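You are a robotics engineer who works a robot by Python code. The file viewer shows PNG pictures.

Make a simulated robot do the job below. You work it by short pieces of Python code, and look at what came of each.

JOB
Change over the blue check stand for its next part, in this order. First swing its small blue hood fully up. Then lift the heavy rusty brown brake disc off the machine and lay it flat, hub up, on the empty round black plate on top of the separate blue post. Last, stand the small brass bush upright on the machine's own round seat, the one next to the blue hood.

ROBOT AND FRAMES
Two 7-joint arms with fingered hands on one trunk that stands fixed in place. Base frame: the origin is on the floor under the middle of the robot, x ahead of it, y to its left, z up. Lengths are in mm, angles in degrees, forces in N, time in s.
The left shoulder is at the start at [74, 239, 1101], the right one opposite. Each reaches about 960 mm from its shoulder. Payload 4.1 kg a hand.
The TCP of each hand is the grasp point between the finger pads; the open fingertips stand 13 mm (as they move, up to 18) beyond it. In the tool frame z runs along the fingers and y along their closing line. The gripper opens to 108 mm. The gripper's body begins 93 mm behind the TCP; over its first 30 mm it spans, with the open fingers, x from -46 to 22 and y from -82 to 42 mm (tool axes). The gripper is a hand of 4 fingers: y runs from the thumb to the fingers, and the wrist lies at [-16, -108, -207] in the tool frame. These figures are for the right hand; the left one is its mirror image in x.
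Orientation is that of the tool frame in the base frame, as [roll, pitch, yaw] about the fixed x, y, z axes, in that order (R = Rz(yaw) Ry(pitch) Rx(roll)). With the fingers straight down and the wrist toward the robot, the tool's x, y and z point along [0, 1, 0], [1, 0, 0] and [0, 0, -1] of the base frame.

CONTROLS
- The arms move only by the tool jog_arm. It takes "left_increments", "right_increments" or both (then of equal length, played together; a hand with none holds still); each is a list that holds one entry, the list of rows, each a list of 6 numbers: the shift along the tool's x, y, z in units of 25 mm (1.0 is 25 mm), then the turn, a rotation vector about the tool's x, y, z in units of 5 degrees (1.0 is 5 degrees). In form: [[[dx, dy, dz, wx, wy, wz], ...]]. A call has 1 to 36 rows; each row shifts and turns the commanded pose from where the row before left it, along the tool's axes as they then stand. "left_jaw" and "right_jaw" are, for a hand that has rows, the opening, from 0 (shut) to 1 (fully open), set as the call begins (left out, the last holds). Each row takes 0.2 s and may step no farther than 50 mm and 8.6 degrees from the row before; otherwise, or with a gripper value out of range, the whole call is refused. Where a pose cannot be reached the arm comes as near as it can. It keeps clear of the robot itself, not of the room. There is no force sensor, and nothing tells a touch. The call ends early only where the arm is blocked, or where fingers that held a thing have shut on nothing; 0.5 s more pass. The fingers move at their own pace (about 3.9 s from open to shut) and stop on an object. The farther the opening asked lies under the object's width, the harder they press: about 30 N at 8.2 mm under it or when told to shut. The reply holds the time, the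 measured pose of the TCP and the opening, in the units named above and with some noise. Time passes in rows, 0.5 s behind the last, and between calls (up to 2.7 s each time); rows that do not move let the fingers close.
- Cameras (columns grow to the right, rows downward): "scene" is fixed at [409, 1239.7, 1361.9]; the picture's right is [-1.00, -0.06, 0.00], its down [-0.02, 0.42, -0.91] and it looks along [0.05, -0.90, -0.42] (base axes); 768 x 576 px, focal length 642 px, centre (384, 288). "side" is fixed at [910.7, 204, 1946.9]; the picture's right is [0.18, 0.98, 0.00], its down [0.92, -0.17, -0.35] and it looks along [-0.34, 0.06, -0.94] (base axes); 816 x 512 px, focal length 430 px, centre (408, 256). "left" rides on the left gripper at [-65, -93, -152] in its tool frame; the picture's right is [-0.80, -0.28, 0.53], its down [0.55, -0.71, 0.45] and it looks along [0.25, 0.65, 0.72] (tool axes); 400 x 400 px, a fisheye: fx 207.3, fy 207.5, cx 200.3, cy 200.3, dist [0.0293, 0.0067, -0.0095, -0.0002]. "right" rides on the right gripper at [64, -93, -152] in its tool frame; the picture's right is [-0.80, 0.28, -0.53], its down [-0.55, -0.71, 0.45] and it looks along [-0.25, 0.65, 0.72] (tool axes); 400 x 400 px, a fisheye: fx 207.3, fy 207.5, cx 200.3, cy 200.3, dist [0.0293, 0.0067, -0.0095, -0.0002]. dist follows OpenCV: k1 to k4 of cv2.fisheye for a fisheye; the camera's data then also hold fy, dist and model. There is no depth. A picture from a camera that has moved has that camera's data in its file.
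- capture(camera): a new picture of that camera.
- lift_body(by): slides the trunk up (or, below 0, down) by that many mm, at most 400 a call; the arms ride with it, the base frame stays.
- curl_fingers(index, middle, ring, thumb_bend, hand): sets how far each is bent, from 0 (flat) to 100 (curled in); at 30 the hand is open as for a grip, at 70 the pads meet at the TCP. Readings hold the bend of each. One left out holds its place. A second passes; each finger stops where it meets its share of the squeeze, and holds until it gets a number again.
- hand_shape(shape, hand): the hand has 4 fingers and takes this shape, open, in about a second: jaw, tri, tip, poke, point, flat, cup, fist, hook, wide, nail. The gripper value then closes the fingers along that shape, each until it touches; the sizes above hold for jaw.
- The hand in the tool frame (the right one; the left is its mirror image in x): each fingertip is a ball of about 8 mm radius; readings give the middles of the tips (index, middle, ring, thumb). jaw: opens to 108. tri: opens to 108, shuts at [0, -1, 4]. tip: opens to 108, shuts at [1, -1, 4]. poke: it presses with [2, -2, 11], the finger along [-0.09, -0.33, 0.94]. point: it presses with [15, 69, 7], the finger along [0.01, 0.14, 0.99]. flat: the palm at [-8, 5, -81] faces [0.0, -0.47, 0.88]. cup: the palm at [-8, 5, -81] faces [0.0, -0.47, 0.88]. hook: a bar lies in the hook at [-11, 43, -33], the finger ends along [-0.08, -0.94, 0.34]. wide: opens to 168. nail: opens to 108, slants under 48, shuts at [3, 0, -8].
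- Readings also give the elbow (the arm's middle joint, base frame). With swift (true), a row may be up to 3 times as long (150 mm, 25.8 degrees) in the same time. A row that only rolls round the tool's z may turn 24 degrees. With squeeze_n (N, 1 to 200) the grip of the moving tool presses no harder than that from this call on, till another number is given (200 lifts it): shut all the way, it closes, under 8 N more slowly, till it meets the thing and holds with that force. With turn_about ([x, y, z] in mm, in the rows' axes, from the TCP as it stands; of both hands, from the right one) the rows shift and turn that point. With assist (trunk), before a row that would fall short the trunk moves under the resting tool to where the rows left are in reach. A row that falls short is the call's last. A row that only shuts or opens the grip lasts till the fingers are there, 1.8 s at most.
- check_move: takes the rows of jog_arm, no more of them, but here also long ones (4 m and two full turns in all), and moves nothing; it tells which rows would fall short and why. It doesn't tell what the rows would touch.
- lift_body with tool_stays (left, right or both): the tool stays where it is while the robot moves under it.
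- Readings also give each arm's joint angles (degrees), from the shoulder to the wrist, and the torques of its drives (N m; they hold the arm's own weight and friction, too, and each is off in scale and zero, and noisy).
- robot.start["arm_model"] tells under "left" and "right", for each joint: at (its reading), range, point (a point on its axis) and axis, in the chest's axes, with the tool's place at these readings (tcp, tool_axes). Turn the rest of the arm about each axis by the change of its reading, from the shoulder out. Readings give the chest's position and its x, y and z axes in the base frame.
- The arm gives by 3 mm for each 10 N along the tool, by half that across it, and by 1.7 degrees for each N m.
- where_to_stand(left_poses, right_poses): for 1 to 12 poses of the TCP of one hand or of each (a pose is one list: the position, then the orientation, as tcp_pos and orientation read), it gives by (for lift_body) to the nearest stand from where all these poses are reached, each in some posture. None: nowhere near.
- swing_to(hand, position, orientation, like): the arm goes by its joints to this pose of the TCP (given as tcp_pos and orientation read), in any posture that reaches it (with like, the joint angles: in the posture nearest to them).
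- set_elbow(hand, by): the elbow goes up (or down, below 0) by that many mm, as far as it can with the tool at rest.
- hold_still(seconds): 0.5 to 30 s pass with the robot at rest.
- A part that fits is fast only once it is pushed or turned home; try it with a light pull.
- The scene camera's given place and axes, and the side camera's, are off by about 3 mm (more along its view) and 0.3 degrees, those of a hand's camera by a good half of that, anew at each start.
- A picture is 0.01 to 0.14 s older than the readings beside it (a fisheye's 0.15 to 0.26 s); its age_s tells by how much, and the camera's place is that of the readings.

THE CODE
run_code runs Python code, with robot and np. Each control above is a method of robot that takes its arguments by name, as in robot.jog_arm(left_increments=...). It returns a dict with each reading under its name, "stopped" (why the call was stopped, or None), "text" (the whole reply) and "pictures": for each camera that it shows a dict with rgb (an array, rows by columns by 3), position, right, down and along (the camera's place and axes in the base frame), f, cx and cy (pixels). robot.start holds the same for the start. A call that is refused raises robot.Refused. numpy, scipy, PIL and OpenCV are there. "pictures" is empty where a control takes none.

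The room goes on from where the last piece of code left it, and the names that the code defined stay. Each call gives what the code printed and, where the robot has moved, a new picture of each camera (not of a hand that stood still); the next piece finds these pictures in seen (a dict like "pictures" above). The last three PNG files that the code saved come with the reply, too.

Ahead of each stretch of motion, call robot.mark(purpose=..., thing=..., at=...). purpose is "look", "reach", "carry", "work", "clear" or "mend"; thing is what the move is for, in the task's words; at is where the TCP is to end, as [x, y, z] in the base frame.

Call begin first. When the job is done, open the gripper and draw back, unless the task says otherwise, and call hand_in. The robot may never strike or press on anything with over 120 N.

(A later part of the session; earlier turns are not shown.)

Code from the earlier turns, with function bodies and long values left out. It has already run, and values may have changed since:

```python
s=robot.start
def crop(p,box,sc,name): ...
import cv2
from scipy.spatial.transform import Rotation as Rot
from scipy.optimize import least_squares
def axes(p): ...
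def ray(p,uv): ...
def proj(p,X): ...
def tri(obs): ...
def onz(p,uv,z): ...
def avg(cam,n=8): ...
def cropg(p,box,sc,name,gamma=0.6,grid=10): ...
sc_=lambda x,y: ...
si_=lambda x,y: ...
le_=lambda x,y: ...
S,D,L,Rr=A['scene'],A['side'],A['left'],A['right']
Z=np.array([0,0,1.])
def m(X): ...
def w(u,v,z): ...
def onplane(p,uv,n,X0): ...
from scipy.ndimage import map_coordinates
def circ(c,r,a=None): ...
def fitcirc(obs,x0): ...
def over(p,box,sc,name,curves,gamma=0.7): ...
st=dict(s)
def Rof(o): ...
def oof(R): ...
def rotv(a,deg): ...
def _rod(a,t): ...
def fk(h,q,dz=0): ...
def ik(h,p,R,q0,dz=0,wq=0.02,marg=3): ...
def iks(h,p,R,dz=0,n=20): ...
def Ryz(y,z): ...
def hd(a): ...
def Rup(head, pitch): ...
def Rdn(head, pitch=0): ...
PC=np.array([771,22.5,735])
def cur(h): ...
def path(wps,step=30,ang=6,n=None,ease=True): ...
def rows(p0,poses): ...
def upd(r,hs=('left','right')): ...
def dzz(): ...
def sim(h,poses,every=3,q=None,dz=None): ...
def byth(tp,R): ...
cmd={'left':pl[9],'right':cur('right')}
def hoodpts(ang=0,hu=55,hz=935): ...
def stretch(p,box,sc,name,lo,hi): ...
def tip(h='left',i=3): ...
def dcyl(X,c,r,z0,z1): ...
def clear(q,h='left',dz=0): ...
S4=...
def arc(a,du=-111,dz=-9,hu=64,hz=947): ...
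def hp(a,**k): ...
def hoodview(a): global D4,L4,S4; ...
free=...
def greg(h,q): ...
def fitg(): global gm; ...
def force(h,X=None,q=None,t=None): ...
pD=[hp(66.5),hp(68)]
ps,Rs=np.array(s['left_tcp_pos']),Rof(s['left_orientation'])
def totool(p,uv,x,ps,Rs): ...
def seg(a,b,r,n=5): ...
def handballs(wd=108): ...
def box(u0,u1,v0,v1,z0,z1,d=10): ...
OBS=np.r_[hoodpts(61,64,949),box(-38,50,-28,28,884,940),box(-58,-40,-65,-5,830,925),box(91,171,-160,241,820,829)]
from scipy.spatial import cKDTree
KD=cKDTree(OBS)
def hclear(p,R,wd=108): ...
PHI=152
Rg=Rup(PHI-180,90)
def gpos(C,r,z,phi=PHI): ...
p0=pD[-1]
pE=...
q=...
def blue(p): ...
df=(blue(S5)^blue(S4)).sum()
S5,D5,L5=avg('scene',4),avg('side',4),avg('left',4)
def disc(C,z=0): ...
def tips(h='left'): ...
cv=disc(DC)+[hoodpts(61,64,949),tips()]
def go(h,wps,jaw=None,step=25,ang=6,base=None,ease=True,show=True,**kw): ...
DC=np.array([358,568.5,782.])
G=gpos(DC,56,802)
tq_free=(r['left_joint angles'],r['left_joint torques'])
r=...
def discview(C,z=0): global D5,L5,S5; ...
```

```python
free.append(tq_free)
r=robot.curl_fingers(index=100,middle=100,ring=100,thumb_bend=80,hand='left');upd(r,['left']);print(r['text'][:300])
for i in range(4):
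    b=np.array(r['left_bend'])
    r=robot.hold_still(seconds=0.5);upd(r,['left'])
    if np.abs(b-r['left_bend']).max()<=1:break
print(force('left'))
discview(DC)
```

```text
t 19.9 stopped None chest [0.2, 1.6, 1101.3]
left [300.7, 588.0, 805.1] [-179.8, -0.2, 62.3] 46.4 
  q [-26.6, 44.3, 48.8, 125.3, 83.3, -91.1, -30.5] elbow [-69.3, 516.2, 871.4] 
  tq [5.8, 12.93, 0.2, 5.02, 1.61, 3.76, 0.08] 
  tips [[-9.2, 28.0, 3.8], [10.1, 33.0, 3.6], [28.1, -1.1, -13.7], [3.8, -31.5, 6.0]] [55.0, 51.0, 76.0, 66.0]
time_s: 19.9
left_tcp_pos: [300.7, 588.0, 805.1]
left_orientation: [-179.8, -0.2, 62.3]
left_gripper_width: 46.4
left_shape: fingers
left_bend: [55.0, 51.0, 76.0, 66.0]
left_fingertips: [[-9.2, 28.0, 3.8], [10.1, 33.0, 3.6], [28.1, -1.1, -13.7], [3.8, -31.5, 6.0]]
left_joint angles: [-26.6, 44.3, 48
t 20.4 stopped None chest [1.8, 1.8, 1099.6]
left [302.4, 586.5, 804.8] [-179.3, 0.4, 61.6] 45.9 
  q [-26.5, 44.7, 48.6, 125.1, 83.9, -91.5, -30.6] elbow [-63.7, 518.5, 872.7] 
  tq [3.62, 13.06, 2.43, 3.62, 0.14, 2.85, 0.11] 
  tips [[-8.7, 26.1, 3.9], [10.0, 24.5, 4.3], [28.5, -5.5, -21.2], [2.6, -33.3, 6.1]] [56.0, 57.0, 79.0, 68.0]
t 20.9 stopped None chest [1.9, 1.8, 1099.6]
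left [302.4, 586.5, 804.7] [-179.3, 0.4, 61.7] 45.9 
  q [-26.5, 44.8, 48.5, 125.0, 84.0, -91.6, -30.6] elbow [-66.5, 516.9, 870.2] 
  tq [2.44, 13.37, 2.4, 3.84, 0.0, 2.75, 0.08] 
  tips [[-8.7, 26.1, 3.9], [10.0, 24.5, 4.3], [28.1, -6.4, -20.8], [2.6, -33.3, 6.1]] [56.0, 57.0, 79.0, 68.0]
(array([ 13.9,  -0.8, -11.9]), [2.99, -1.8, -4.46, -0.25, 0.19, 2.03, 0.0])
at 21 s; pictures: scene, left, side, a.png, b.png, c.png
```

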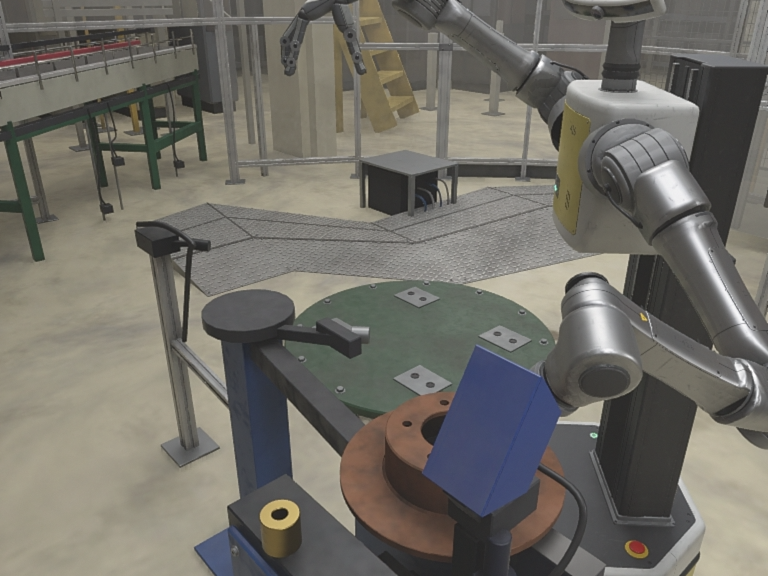

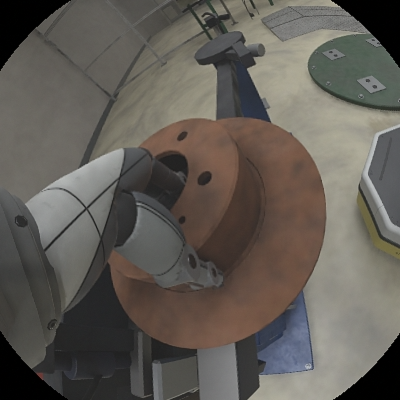

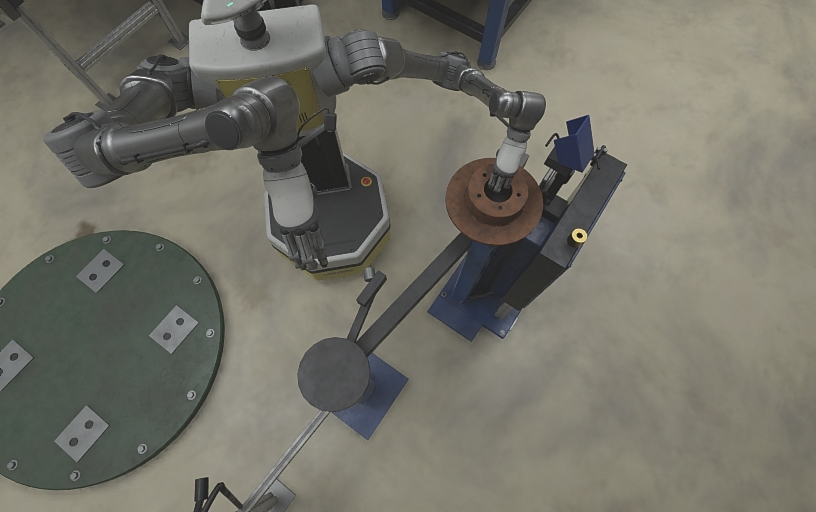

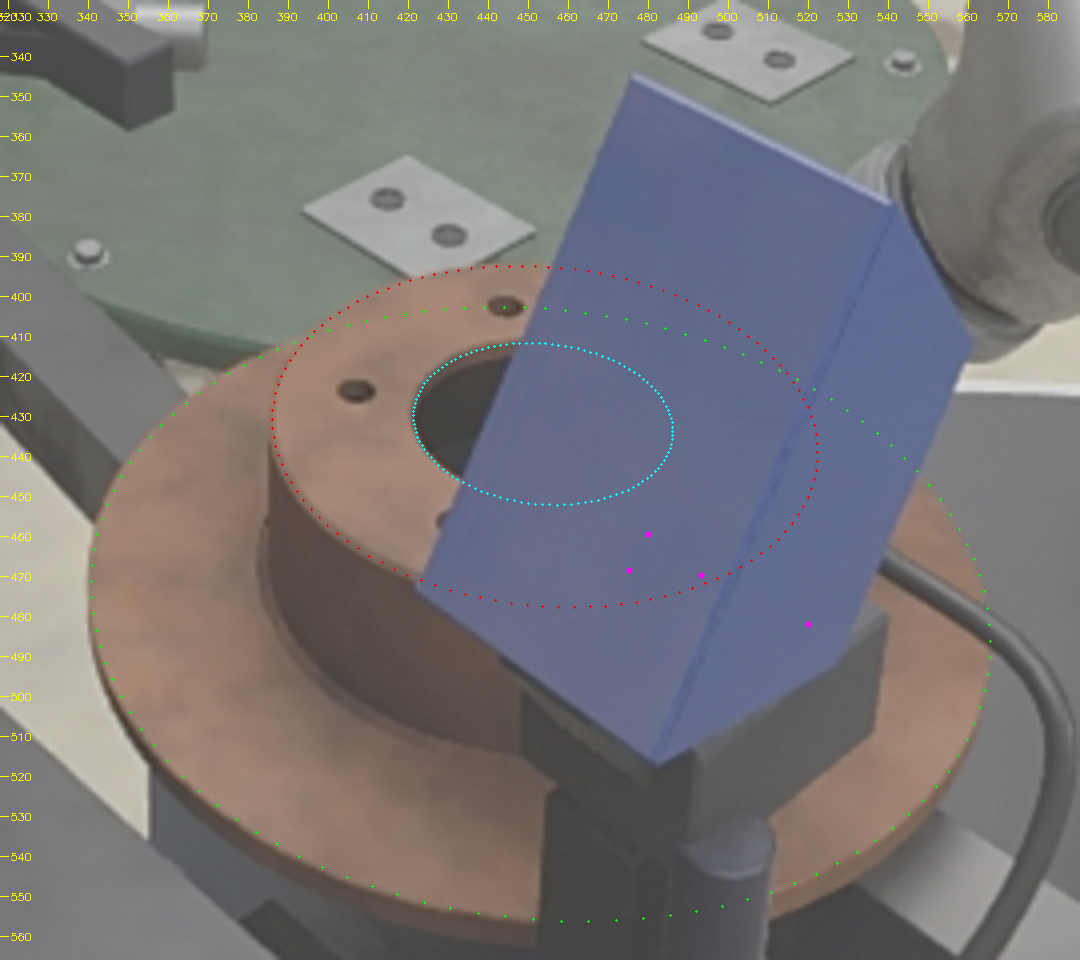

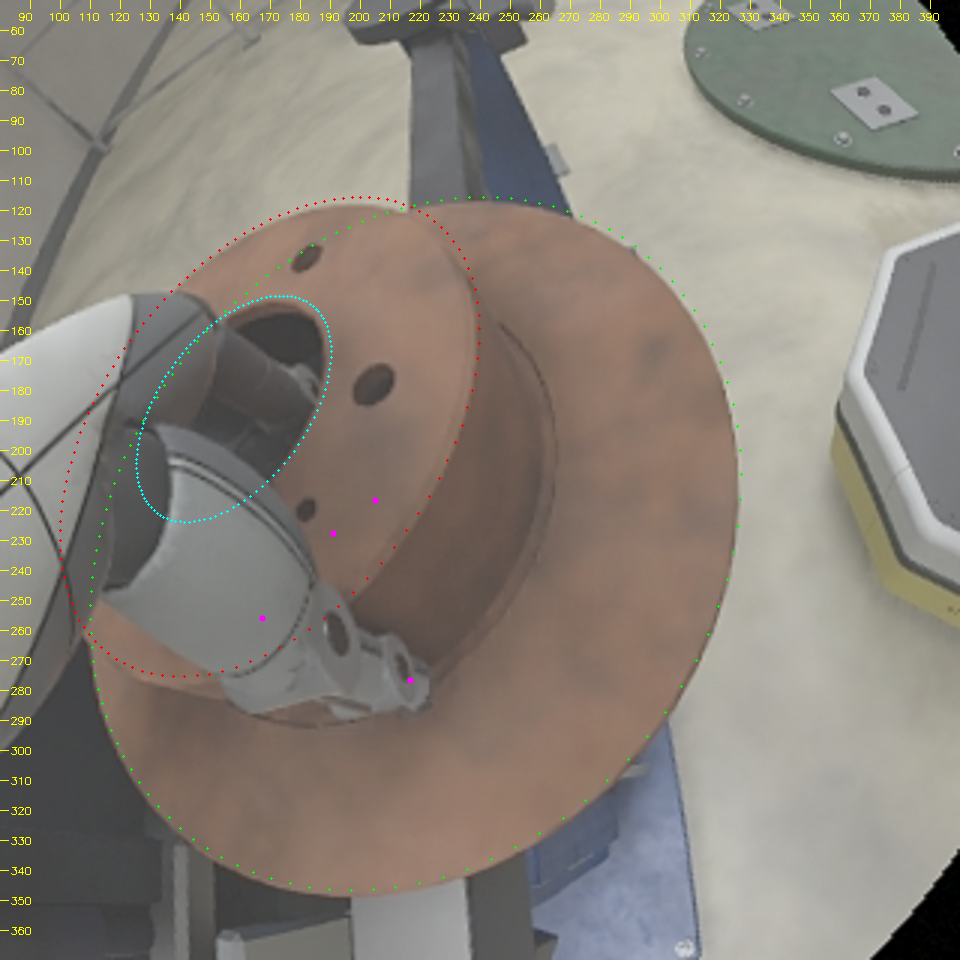

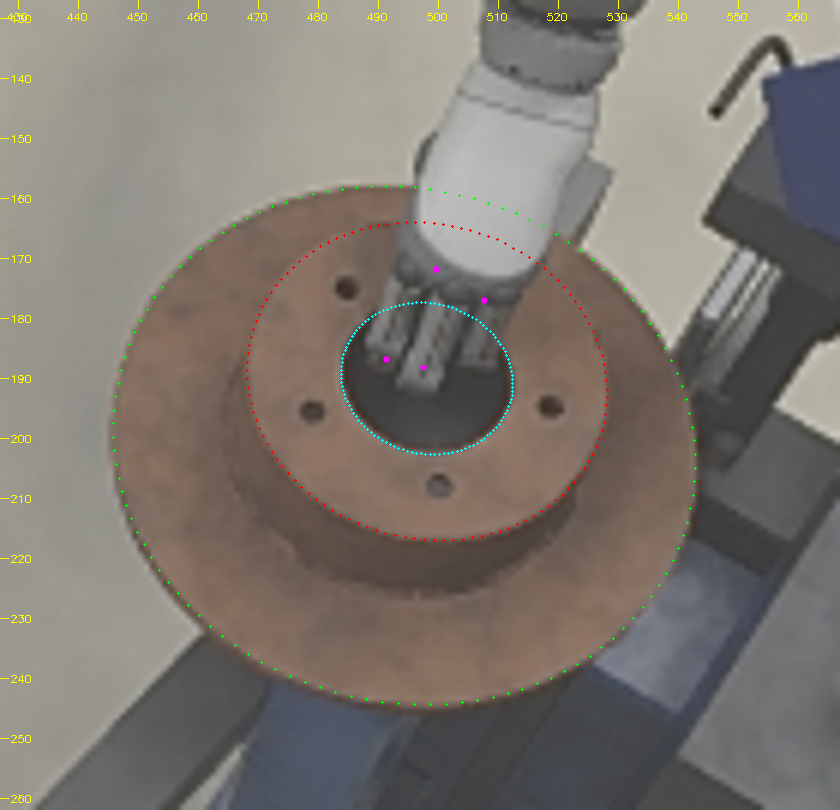

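```python
r=robot.curl_fingers(middle=100,hand='left');upd(r,['left']);print(r['text'][-400:])
print(force('left'))
discview(DC)
```

```text
t 21.7 stopped None chest [1.7, 1.7, 1099.6]
left [302.3, 586.3, 804.9] [-179.4, 0.2, 61.4] 45.5 
  q [-26.5, 44.8, 48.5, 125.0, 84.0, -91.5, -30.8] elbow [-66.8, 519.7, 872.4] 
  tq [2.19, 13.07, 2.88, 3.19, -0.2, 2.62, 0.08] 
  tips [[-8.7, 26.1, 3.9], [9.2, 17.8, 4.6], [28.2, -6.8, -20.8], [2.6, -33.3, 6.1]] [57.0, 62.0, 79.0, 69.0]
], [-9.4, 62.3, 3.9], [-28.6, 62.3, 0.0], [-6.1, -60.5, 2.0]]
right_joint angles: [119.1, 31.6, -63.2, 72.3, -98.4, 99.1, -114.6]
right_joint torques: [19.47, 9.22, 5.33, -3.51, -0.39, -0.36, -0.1]
right_elbow: [411.6, -235.8, 1341.9]
trunk travel left (down, up): [-607.0, 333.0]
chest position: [1.7, 1.7, 1099.6]
chest axes: [[1.0, 0.0001, -0.0009], [-0.0001, 1.0, -0.0015], [0.0009, 0.0015, 1.0]]
(array([ 13.2,   0.1, -11.9]), [2.74, -2.1, -3.98, -0.9, -0.01, 1.9, 0.0])
at 22 s; pictures: scene, side, a.png, b.png, c.png
```

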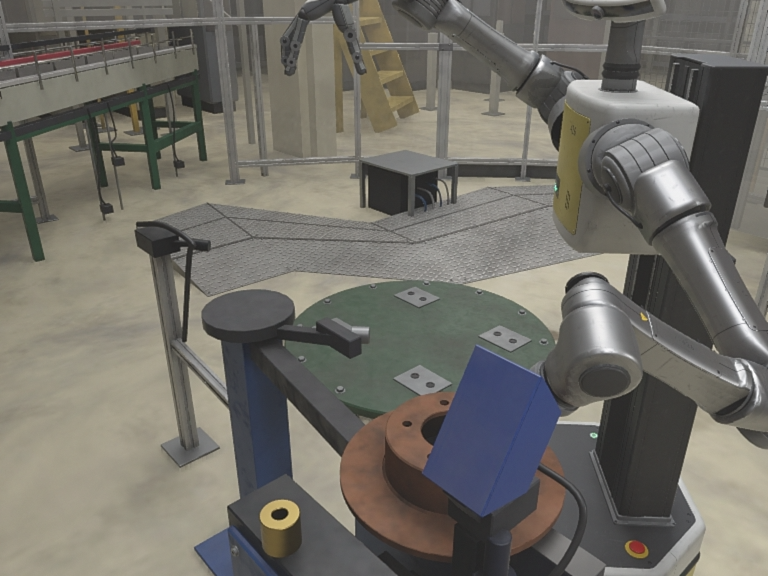

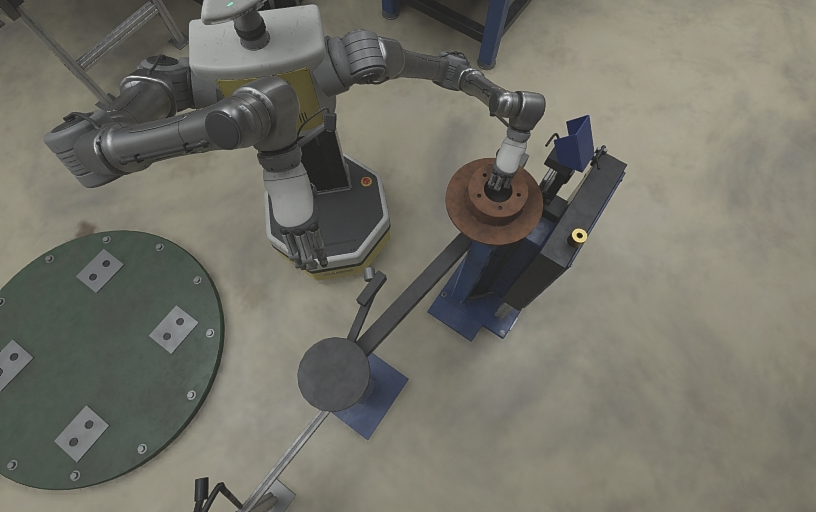

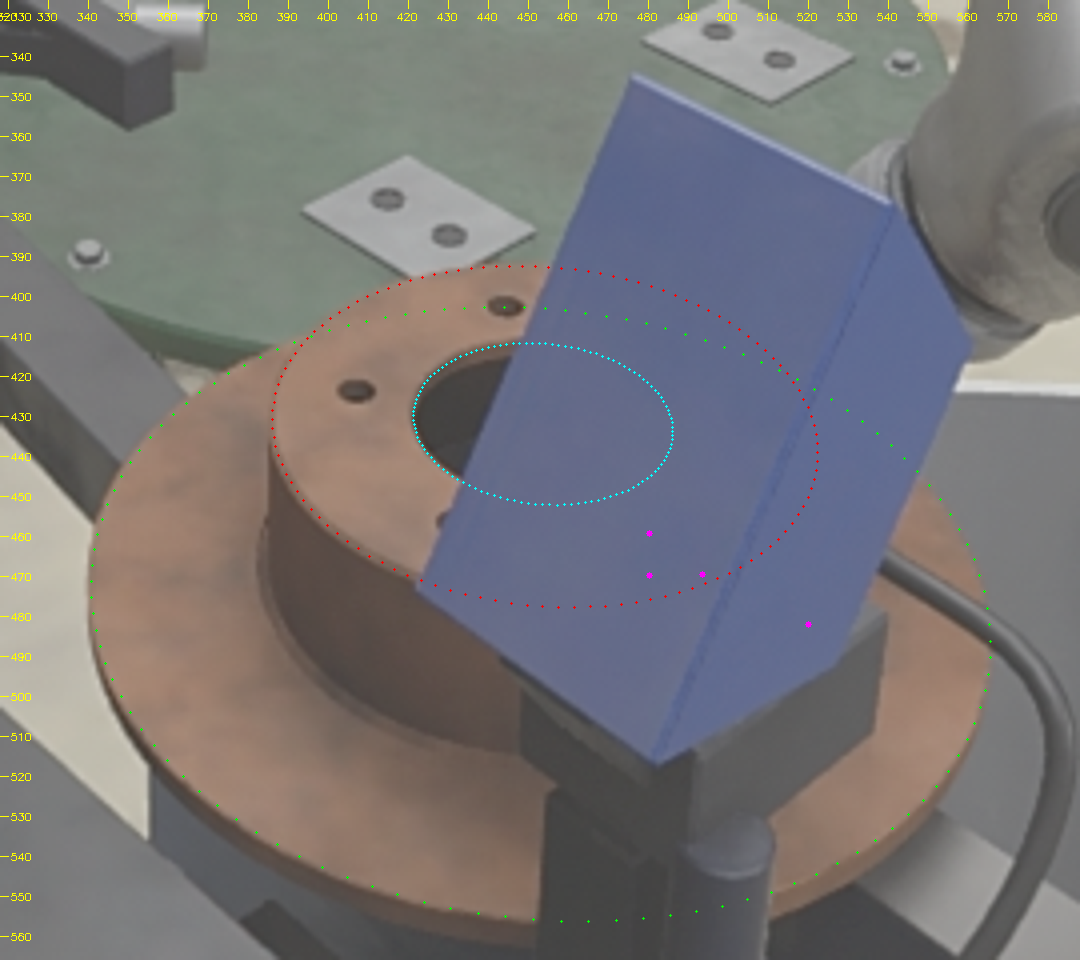

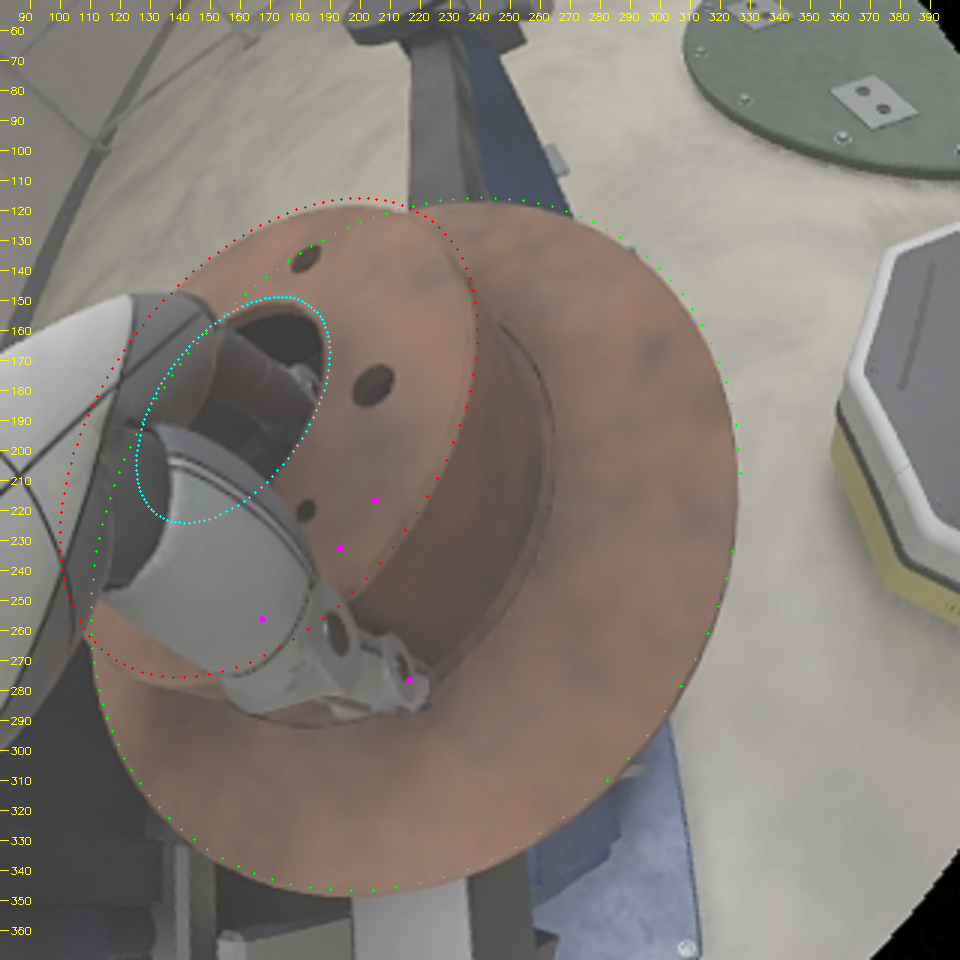

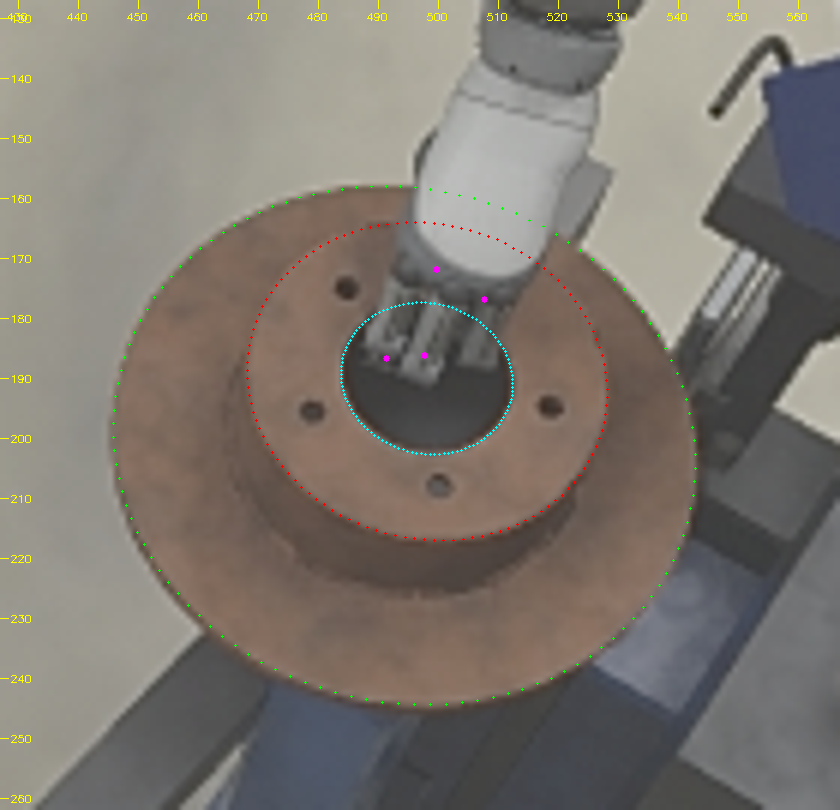

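```python
from scipy.ndimage import gaussian_filter
def orange(p):
    a=gaussian_filter(p['rgb'].astype(float),(0.5,0.5,0));return (a[...,0]-a[...,1])
def dpose(x): return x[:3],Rot.from_rotvec(np.radians([x[3],x[4],0])).as_matrix()
CIRC=[(145.5,10),(145.5,0),(86.5,68.5)]  # radius, height over the underside
aa=np.linspace(0,2*np.pi,90,endpoint=False)
MP=np.vstack([circ([0,0,z],r_,aa) for r_,z in CIRC]);MT=np.vstack([circ([0,0,z],r_,aa+.01) for r_,z in CIRC])
def fitdisc(cams,x0,rng=(10,5,3),dbg=None):
    x=np.array(x0,float)
    for R_ in rng:
        c,Q=dpose(x);data=[]
        for p in cams:
            o=orange(p);q=proj(p,MP@Q.T+c);t=proj(p,MT@Q.T+c)-q;n=np.c_[t[:,1],-t[:,0]];n/=np.linalg.norm(n,axis=1)[:,None]
            polys=[q[i*90:(i+1)*90].astype(np.float32) for i in range(3)]
            idx=[];tg=[];ns=[]
            for i in range(len(q)):
                k=i//90
                if any(cv2.pointPolygonTest(polys[j],(float(q[i,0]),float(q[i,1])),True)>0 for j in range(3) if j!=k):continue
                ni=n[i]*np.sign(n[i]@(q[i]-polys[k].mean(0)));ss=np.arange(-R_-3,R_+3.01,.5);pp=q[i]+ss[:,None]*ni
                if pp.min()<1 or pp[:,0].max()>o.shape[1]-2 or pp[:,1].max()>o.shape[0]-2:continue
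                v=map_coordinates(o,[pp[:,1]-.5,pp[:,0]-.5],order=1)
                a,b=v[:3].mean(),v[-3:].mean()
                if a<14 or b>9 or b<-6:continue
                j=np.where(v>(a+b)/2)[0][-1]
                if j>=len(v)-1 or v[:j].min()<9:continue
                f=(v[j]-(a+b)/2)/(v[j]-v[j+1]);idx.append(i);tg.append(pp[j]*(1-f)+pp[j+1]*f);ns.append(ni)
            if idx:data.append((p,idx,np.array(tg),np.array(ns)))
        def f(x):
            c,Q=dpose(x);return np.hstack([((proj(p,MP[i]@Q.T+c)-tg)*ns).sum(1) for p,i,tg,ns in data])
        r_=least_squares(f,x,loss='soft_l1',f_scale=.7);x=r_.x
    print('disc',x,'n',[len(d[1]) for d in data],'rms',round(np.sqrt(np.mean(r_.fun**2)),2))
    return x
def discview2(x0,**k):
    global S5,D5,L5
    S5,D5,L5=avg('scene',3),avg('side',3),avg('left',3)
    x=fitdisc([S5,D5,L5],x0,**k);c,Q=dpose(x)
    cv=[circ([0,0,z],r_)@Q.T+c for r_,z in [(145.5,10),(86.5,68.5),(41.3,69)]]+[tips()]
    a=proj(S5,c+[0,0,50])[0].astype(int);b=proj(D5,c+[0,0,50])[0].astype(int)
    over(S5,(a[0]-135,a[1]-115,a[0]+135,a[1]+125),4,'a.png',cv)
    over(L5,(80,50,400,370),3,'b.png',cv)
    over(D5,(b[0]-70,b[1]-65,b[0]+70,b[1]+70),6,'c.png',cv)
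    p,R=cur('left');print('in tool',R.T@(c-p),'axis deg',np.degrees(R.T@Q[:,2])[:2])
    return x
x0=discview2([358,568.5,777,0,0]);print(fitdisc([L5],x0),fitdisc([S5,D5],x0))
Lgrip=L5
XT=Rg[:,0]
print('far side up axis',np.cross(Rg[:,1],Z),XT)
UPAX=np.cross(Rg[:,1],Z)
robot.mark(purpose='carry',thing='rusty brown brake disc',at=[float(x) for x in G+[0,0,25]])
r=go('left',[(G+[0,0,25],rotv(UPAX,3)@Rg)],step=6,base=(G,Rg))
x1=discview2(x0+[0,0,10,0,0],rng=(14,6,3));print(force('left',x1[:3]+[0,0,25]))
```

```text
disc [357.8 569.2 777.9   1.4  -1. ] n [61, 79, 77] rms 0.94
in tool [11.7 57.2 26.4] axis deg [-1.9 -0.8]
disc [357.2 571.3 777.3  -0.2  -0.2] n [75] rms 0.27
disc [358.3 568.6 779.5   1.2  -0.9] n [62, 79] rms 0.55
[357.2 571.3 777.3  -0.2  -0.2] [358.3 568.6 779.5   1.2  -0.9]
far side up axis [-0.5 -0.9  0. ] [0.5 0.9 0. ]
t 23.4 stopped None chest [5.3, 5.9, 1099.5]
left [301.4, 584.7, 810.7] [179.3, 2.1, 60.9] 41.1 
  q [-26.8, 45.0, 50.2, 125.0, 87.1, -92.2, -30.3] elbow [-70.3, 518.8, 871.4] 
  tq [11.73, 26.3, 17.72, 10.63, -0.44, 6.85, 0.24] 
  tips [[-8.3, 22.5, 3.9], [9.5, 20.4, 8.7], [28.4, -4.5, -18.3], [3.2, -34.1, 5.8]] [60.0, 59.0, 78.0, 69.0]
disc [359.4 570.2 778.5   1.1  -1. ] n [62, 80, 75] rms 0.85
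in tool [16.7 57.4 32.4] axis deg [-3.6  0.4]
(array([ 7.2,  4.8, 30.8]), [12.44, 11.09, 10.88, 6.67, -0.3, 6.12, 0.16])
at 23 s; pictures: scene, left, side, a.png, b.png, c.png
```

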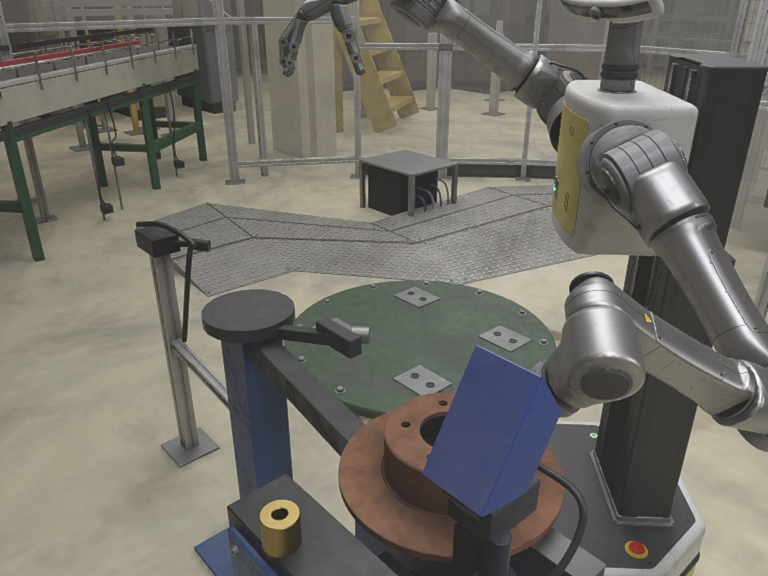

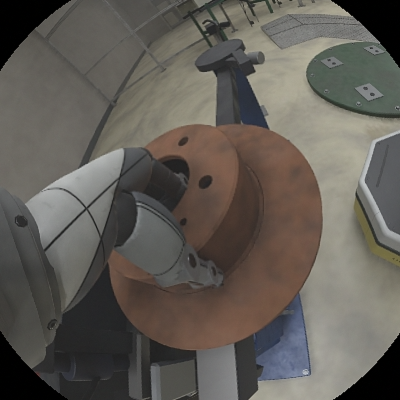

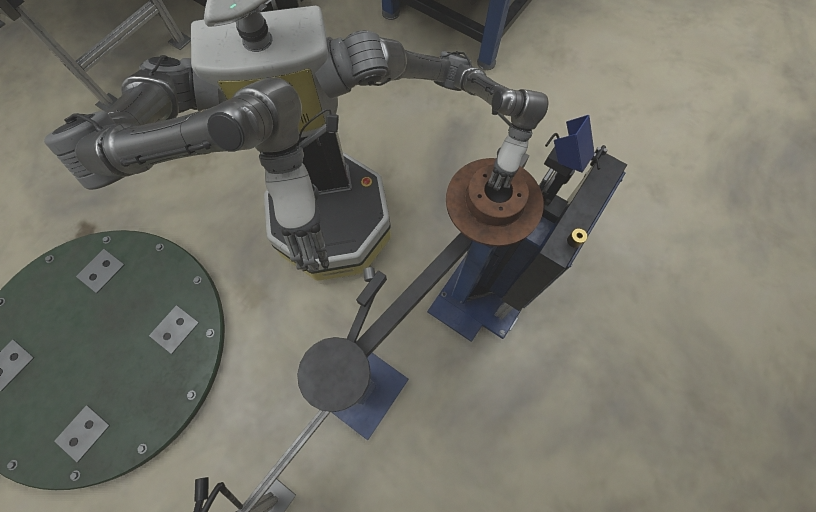

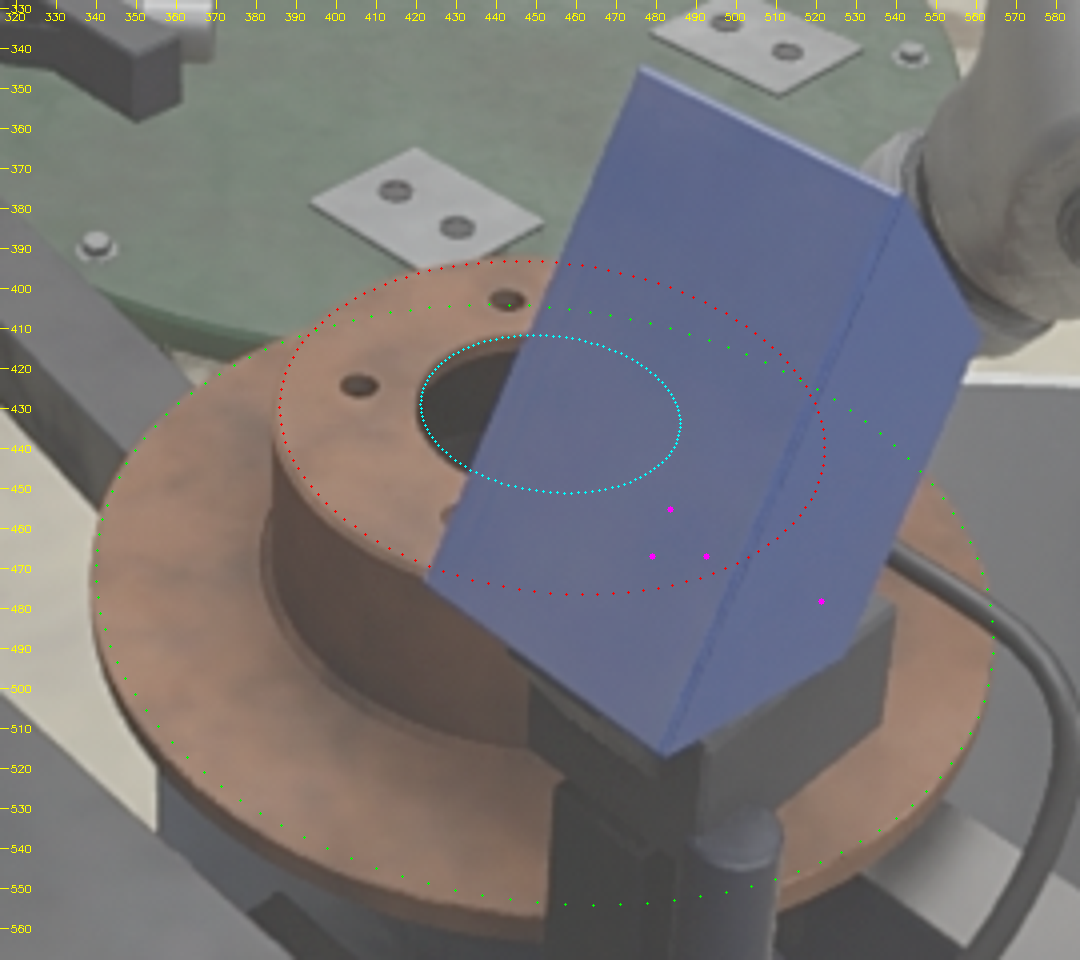

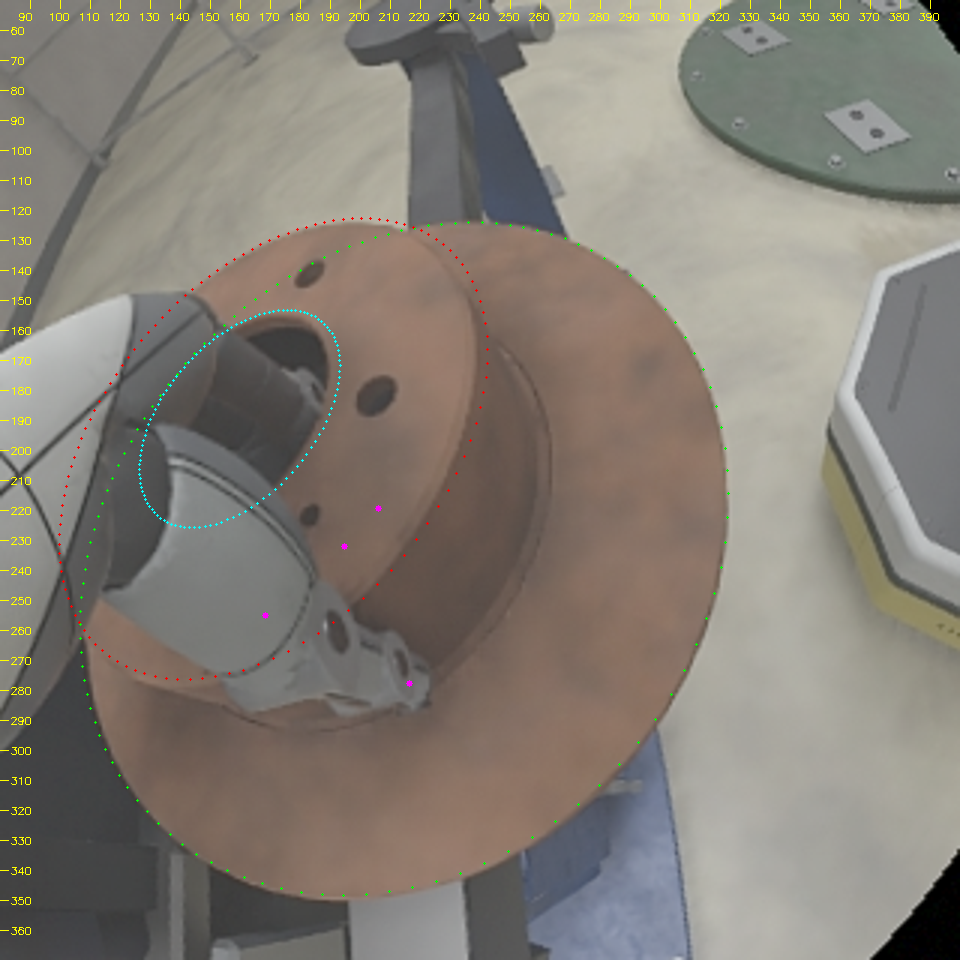

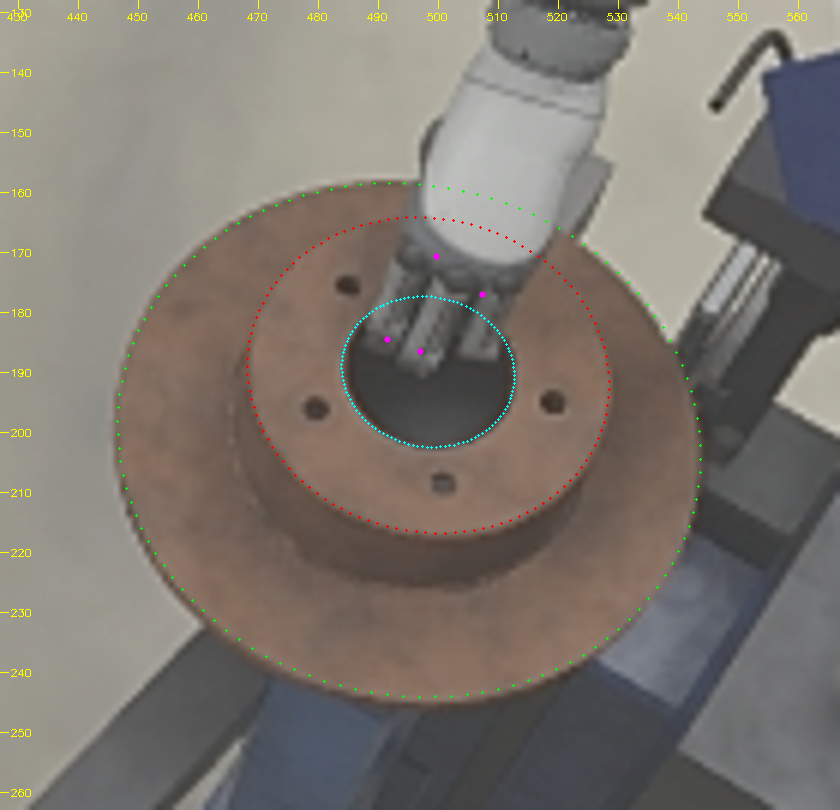

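```python
robot.mark(purpose='carry',thing='rusty brown brake disc',at=[float(x) for x in G+[0,0,40]])
r=go('left',[(G+[0,0,40],rotv(UPAX,5)@Rg)],step=5,base=cmd['left'],ease=False)
x1=discview2(x1+[0,0,6,0,0],rng=(12,6,3));xl=fitdisc([L5],x1);print(force('left',x1[:3]+[0,0,25]))
```

```text
t 24.6 stopped None chest [6.1, 8.1, 1102.1]
left [300.9, 583.8, 835.5] [177.9, 3.0, 61.7] 45.9 
  q [-25.8, 45.7, 53.7, 125.5, 90.1, -94.4, -27.6] elbow [-63.5, 522.0, 877.0] 
  tq [14.05, 29.34, 22.33, 11.45, -0.19, 7.96, -0.27] 
  tips [[-6.6, 26.3, 4.0], [10.0, 19.1, 7.4], [29.9, 6.1, -10.9], [2.7, -34.6, 5.5]] [57.0, 59.0, 73.0, 70.0]
disc [358.2 576.9 786.7   4.2   1.6] n [64, 79, 77] rms 1.01
in tool [23.7 52.  49.5] axis deg [-5.9  5.5]
disc [358.8 578.5 785.2   2.6   2.8] n [79] rms 0.31
(array([ 2.3,  4.9, 44.5]), [14.67, 13.83, 15.65, 7.76, -0.08, 7.19, -0.35])
at 25 s; pictures: scene, left, side, a.png, b.png, c.png
```

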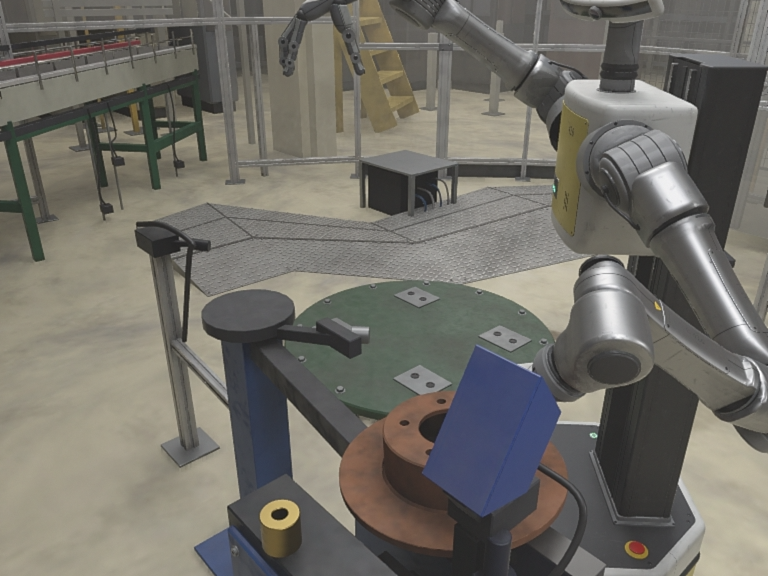

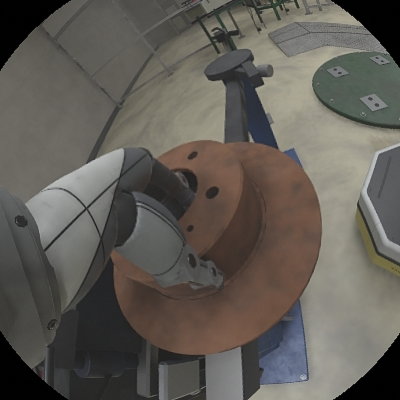

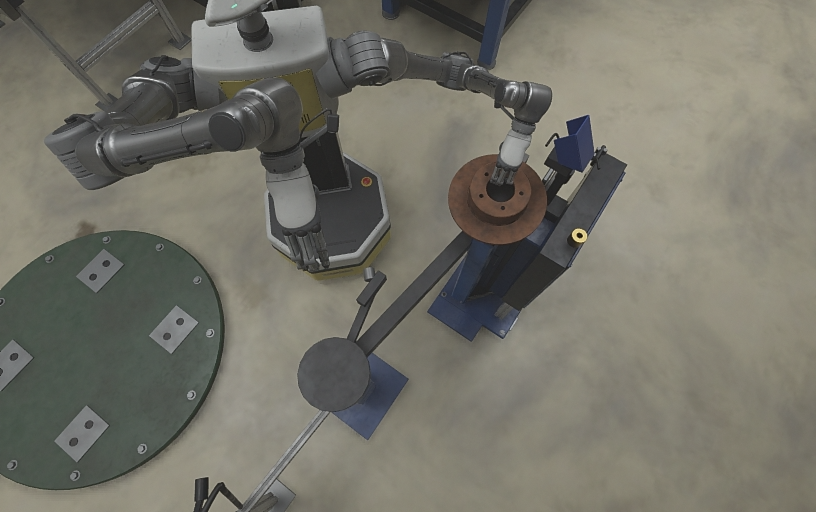

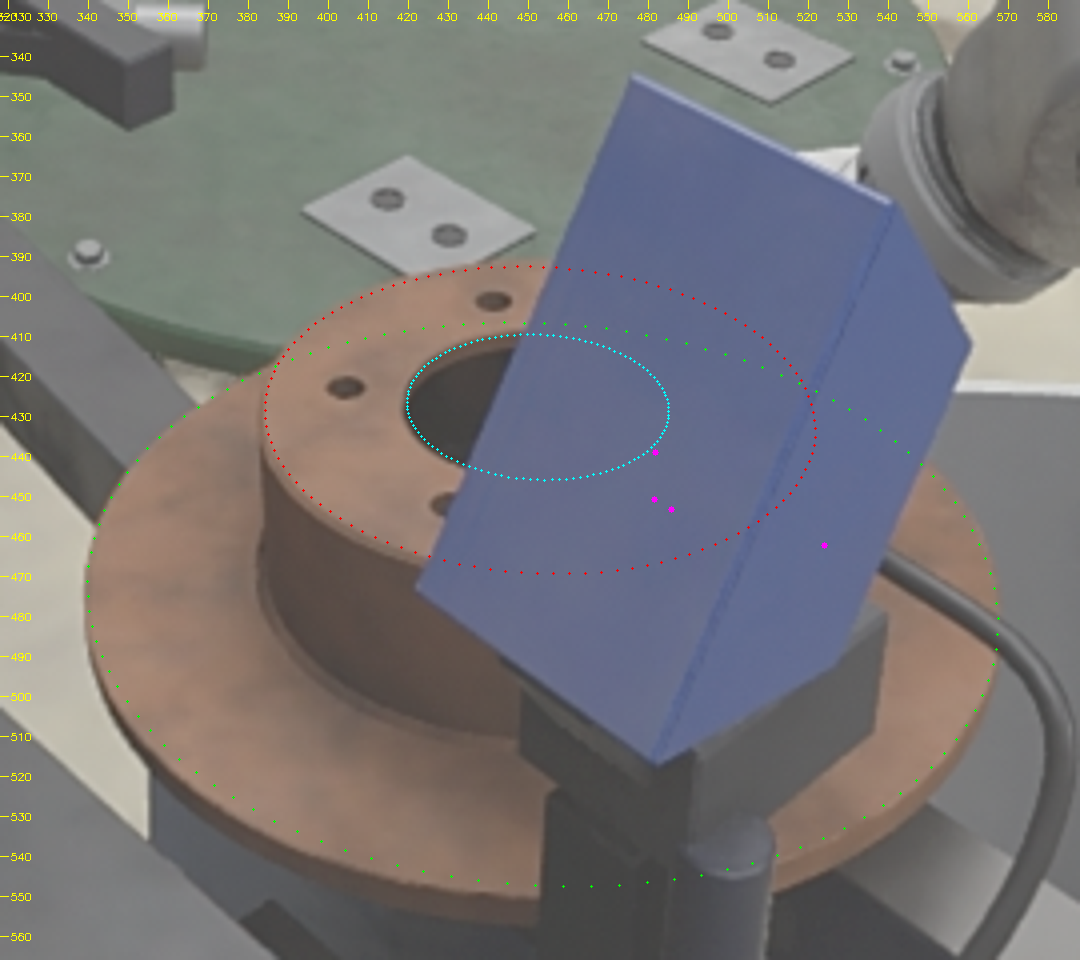

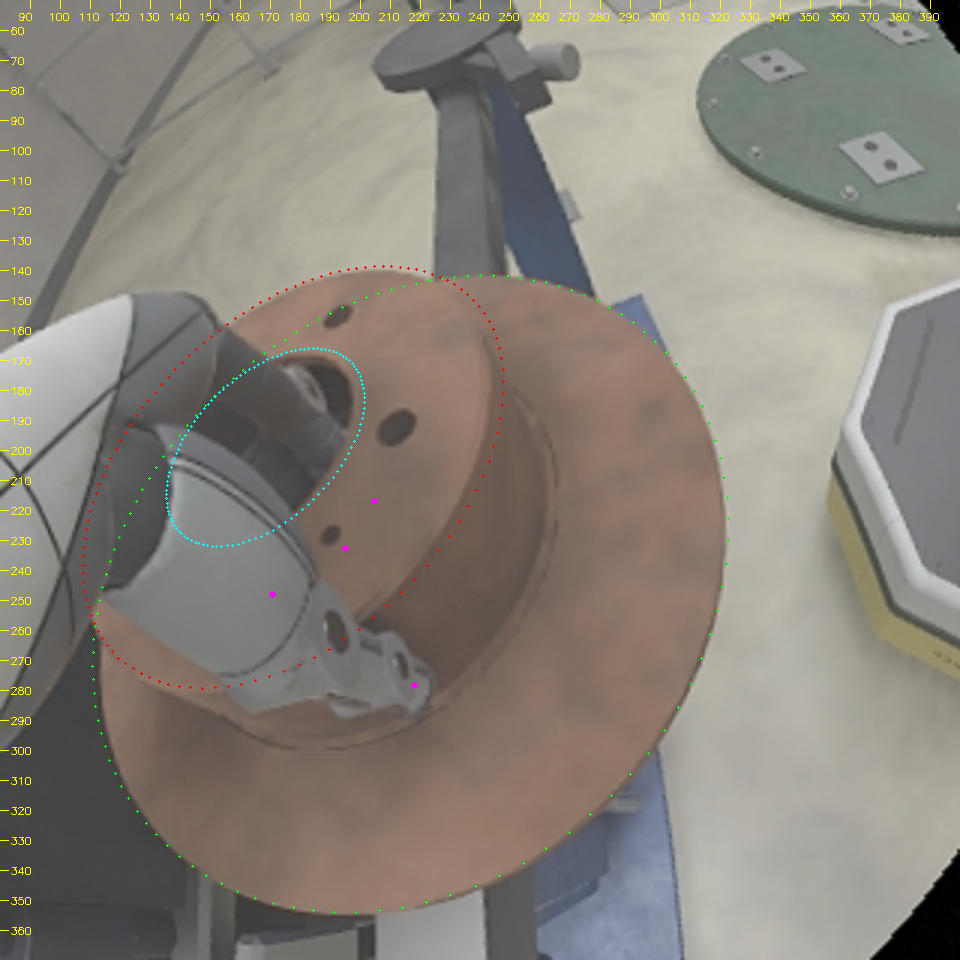

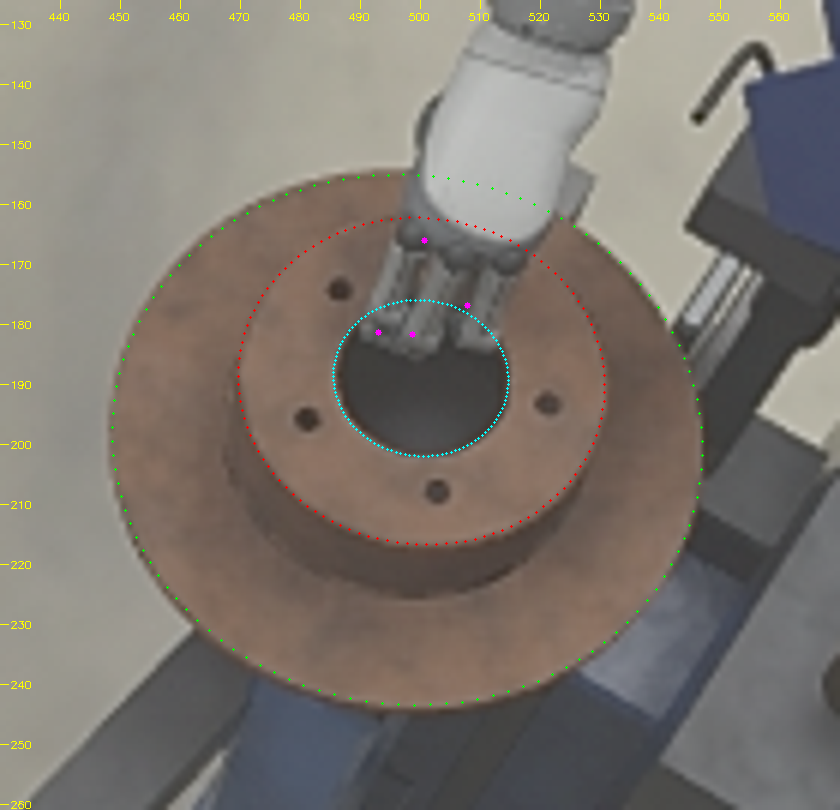

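```python
robot.mark(purpose='mend',thing='rusty brown brake disc',at=[float(x) for x in G+[0,0,15]])
r=go('left',[(G+[0,0,15],Rg)],step=6,base=cmd['left'])
x1=discview2([358,574,778,0,0],rng=(12,6,3));xl=fitdisc([L5],x1);print(force('left',x1[:3]+[0,0,25]))
# beam and bracket
def line_z(p,uvs,zs):
    for z in zs:
        X=[onz(p,uv,z) for uv in uvs];n=hd(37);print(z,[(round((x-PC)@hd(127)),round((x-PC)@n)) for x in X])
print('side');line_z(D,[(356,342),(463,232.5),(367,356),(471,241)],(680,700,720,740))
print('scene');line_z(S,[sc_(313,262),sc_(550,490),sc_(235,262),sc_(503,550)],(680,700,720,740))
print('left');line_z(L,[le_(810,265),le_(905,0),le_(882,305),le_(985,0)],(680,700,720,740))
for n,ob in [('blk1',[(S,sc_(408,186)),(D,(364.5,305)),(Rr,(103,271.5))]),('blk2',[(S,sc_(510,243)),(D,(386,276)),(Rr,(68.5,279.5))]),('blk3',[(S,sc_(543,228)),(D,(378.5,270.5)),(Rr,(71.5,290))]),('cyl',[(S,sc_(540,222)),(D,(369.5,274)),(Rr,(80,294))])]:
    X,e=tri(ob);print(n,X,e,'r',np.linalg.norm((X-PC)[:2]),np.degrees(np.arctan2(*(X-PC)[1::-1])))
```

```text
t 26.2 stopped None chest [3.6, 5.1, 1101.6]
left [304.2, 587.4, 822.1] [-179.5, 2.0, 62.0] 44.1 
  q [-25.8, 45.9, 50.5, 125.3, 86.4, -93.6, -28.0] elbow [-60.4, 523.9, 877.6] 
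  tq [9.42, 22.8, 13.57, 9.47, -0.33, 5.56, -0.31] 
  tips [[-7.3, 24.1, 4.0], [10.0, 19.1, 7.4], [29.2, 2.0, -13.3], [2.8, -33.2, 6.4]] [58.0, 59.0, 74.0, 69.0]
disc [362.2 575.4 778.    1.1  -1.3] n [62, 79, 73] rms 0.76
in tool [18.2 57.2 43. ] axis deg [-3.6 -1.1]
disc [362.3 576.5 777.1   0.   -0.3] n [75] rms 0.31
(array([ 8. ,  2.1, 20.6]), [9.81, 7.37, 6.76, 5.62, -0.15, 4.83, -0.38])
side
680 [(103, -25), (582, -21), (96, 26), (577, 17)]
700 [(102, -22), (574, -17), (96, 30), (568, 20)]
720 [(102, -18), (565, -13), (95, 33), (560, 23)]
740 [(101, -14), (557, -10), (94, 36), (552, 26)]
scene
680 [(108, -29), (418, -29), (78, 16), (449, 21)]
700 [(140, -15), (441, -15), (110, 29), (471, 33)]
720 [(171, -1), (463, -1), (143, 42), (493, 46)]
740 [(203, 13), (486, 13), (176, 54), (514, 58)]
left
680 [(523, 25), (340, 30), (529, -28), (324, -22)]
700 [(525, 22), (347, 27), (531, -29), (332, -23)]
720 [(527, 19), (354, 24), (532, -31), (340, -25)]
740 [(529, 16), (361, 21), (534, -32), (347, -27)]
blk1 [605.2 134.9 765.2] [array([0.4, 0.2]), array([ 0.1, -0.1]), array([ 0.3, -0.3])] r 200.3188654085801 145.8720867917465
blk2 [531.7 207.8 766.6] [array([-0.2,  0.1]), array([-0. , -0.2]), array([ 0.1, -0. ])] r 302.667473133827 142.2543337392441
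blk3 [511.8 187.9 766.7] [array([0.4, 0.1]), array([-0.4, -0. ]), array([-0.2, -0.5])] r 307.45068831746363 147.45209928250756
cyl [515.3 161.6 756.7] [array([ 0.9, -0.1]), array([0. , 0.2]), array([ 0.1, -0.4])] r 291.1127325531428 151.44710572212517
at 26 s; pictures: scene, left, side, a.png, b.png, c.png
```

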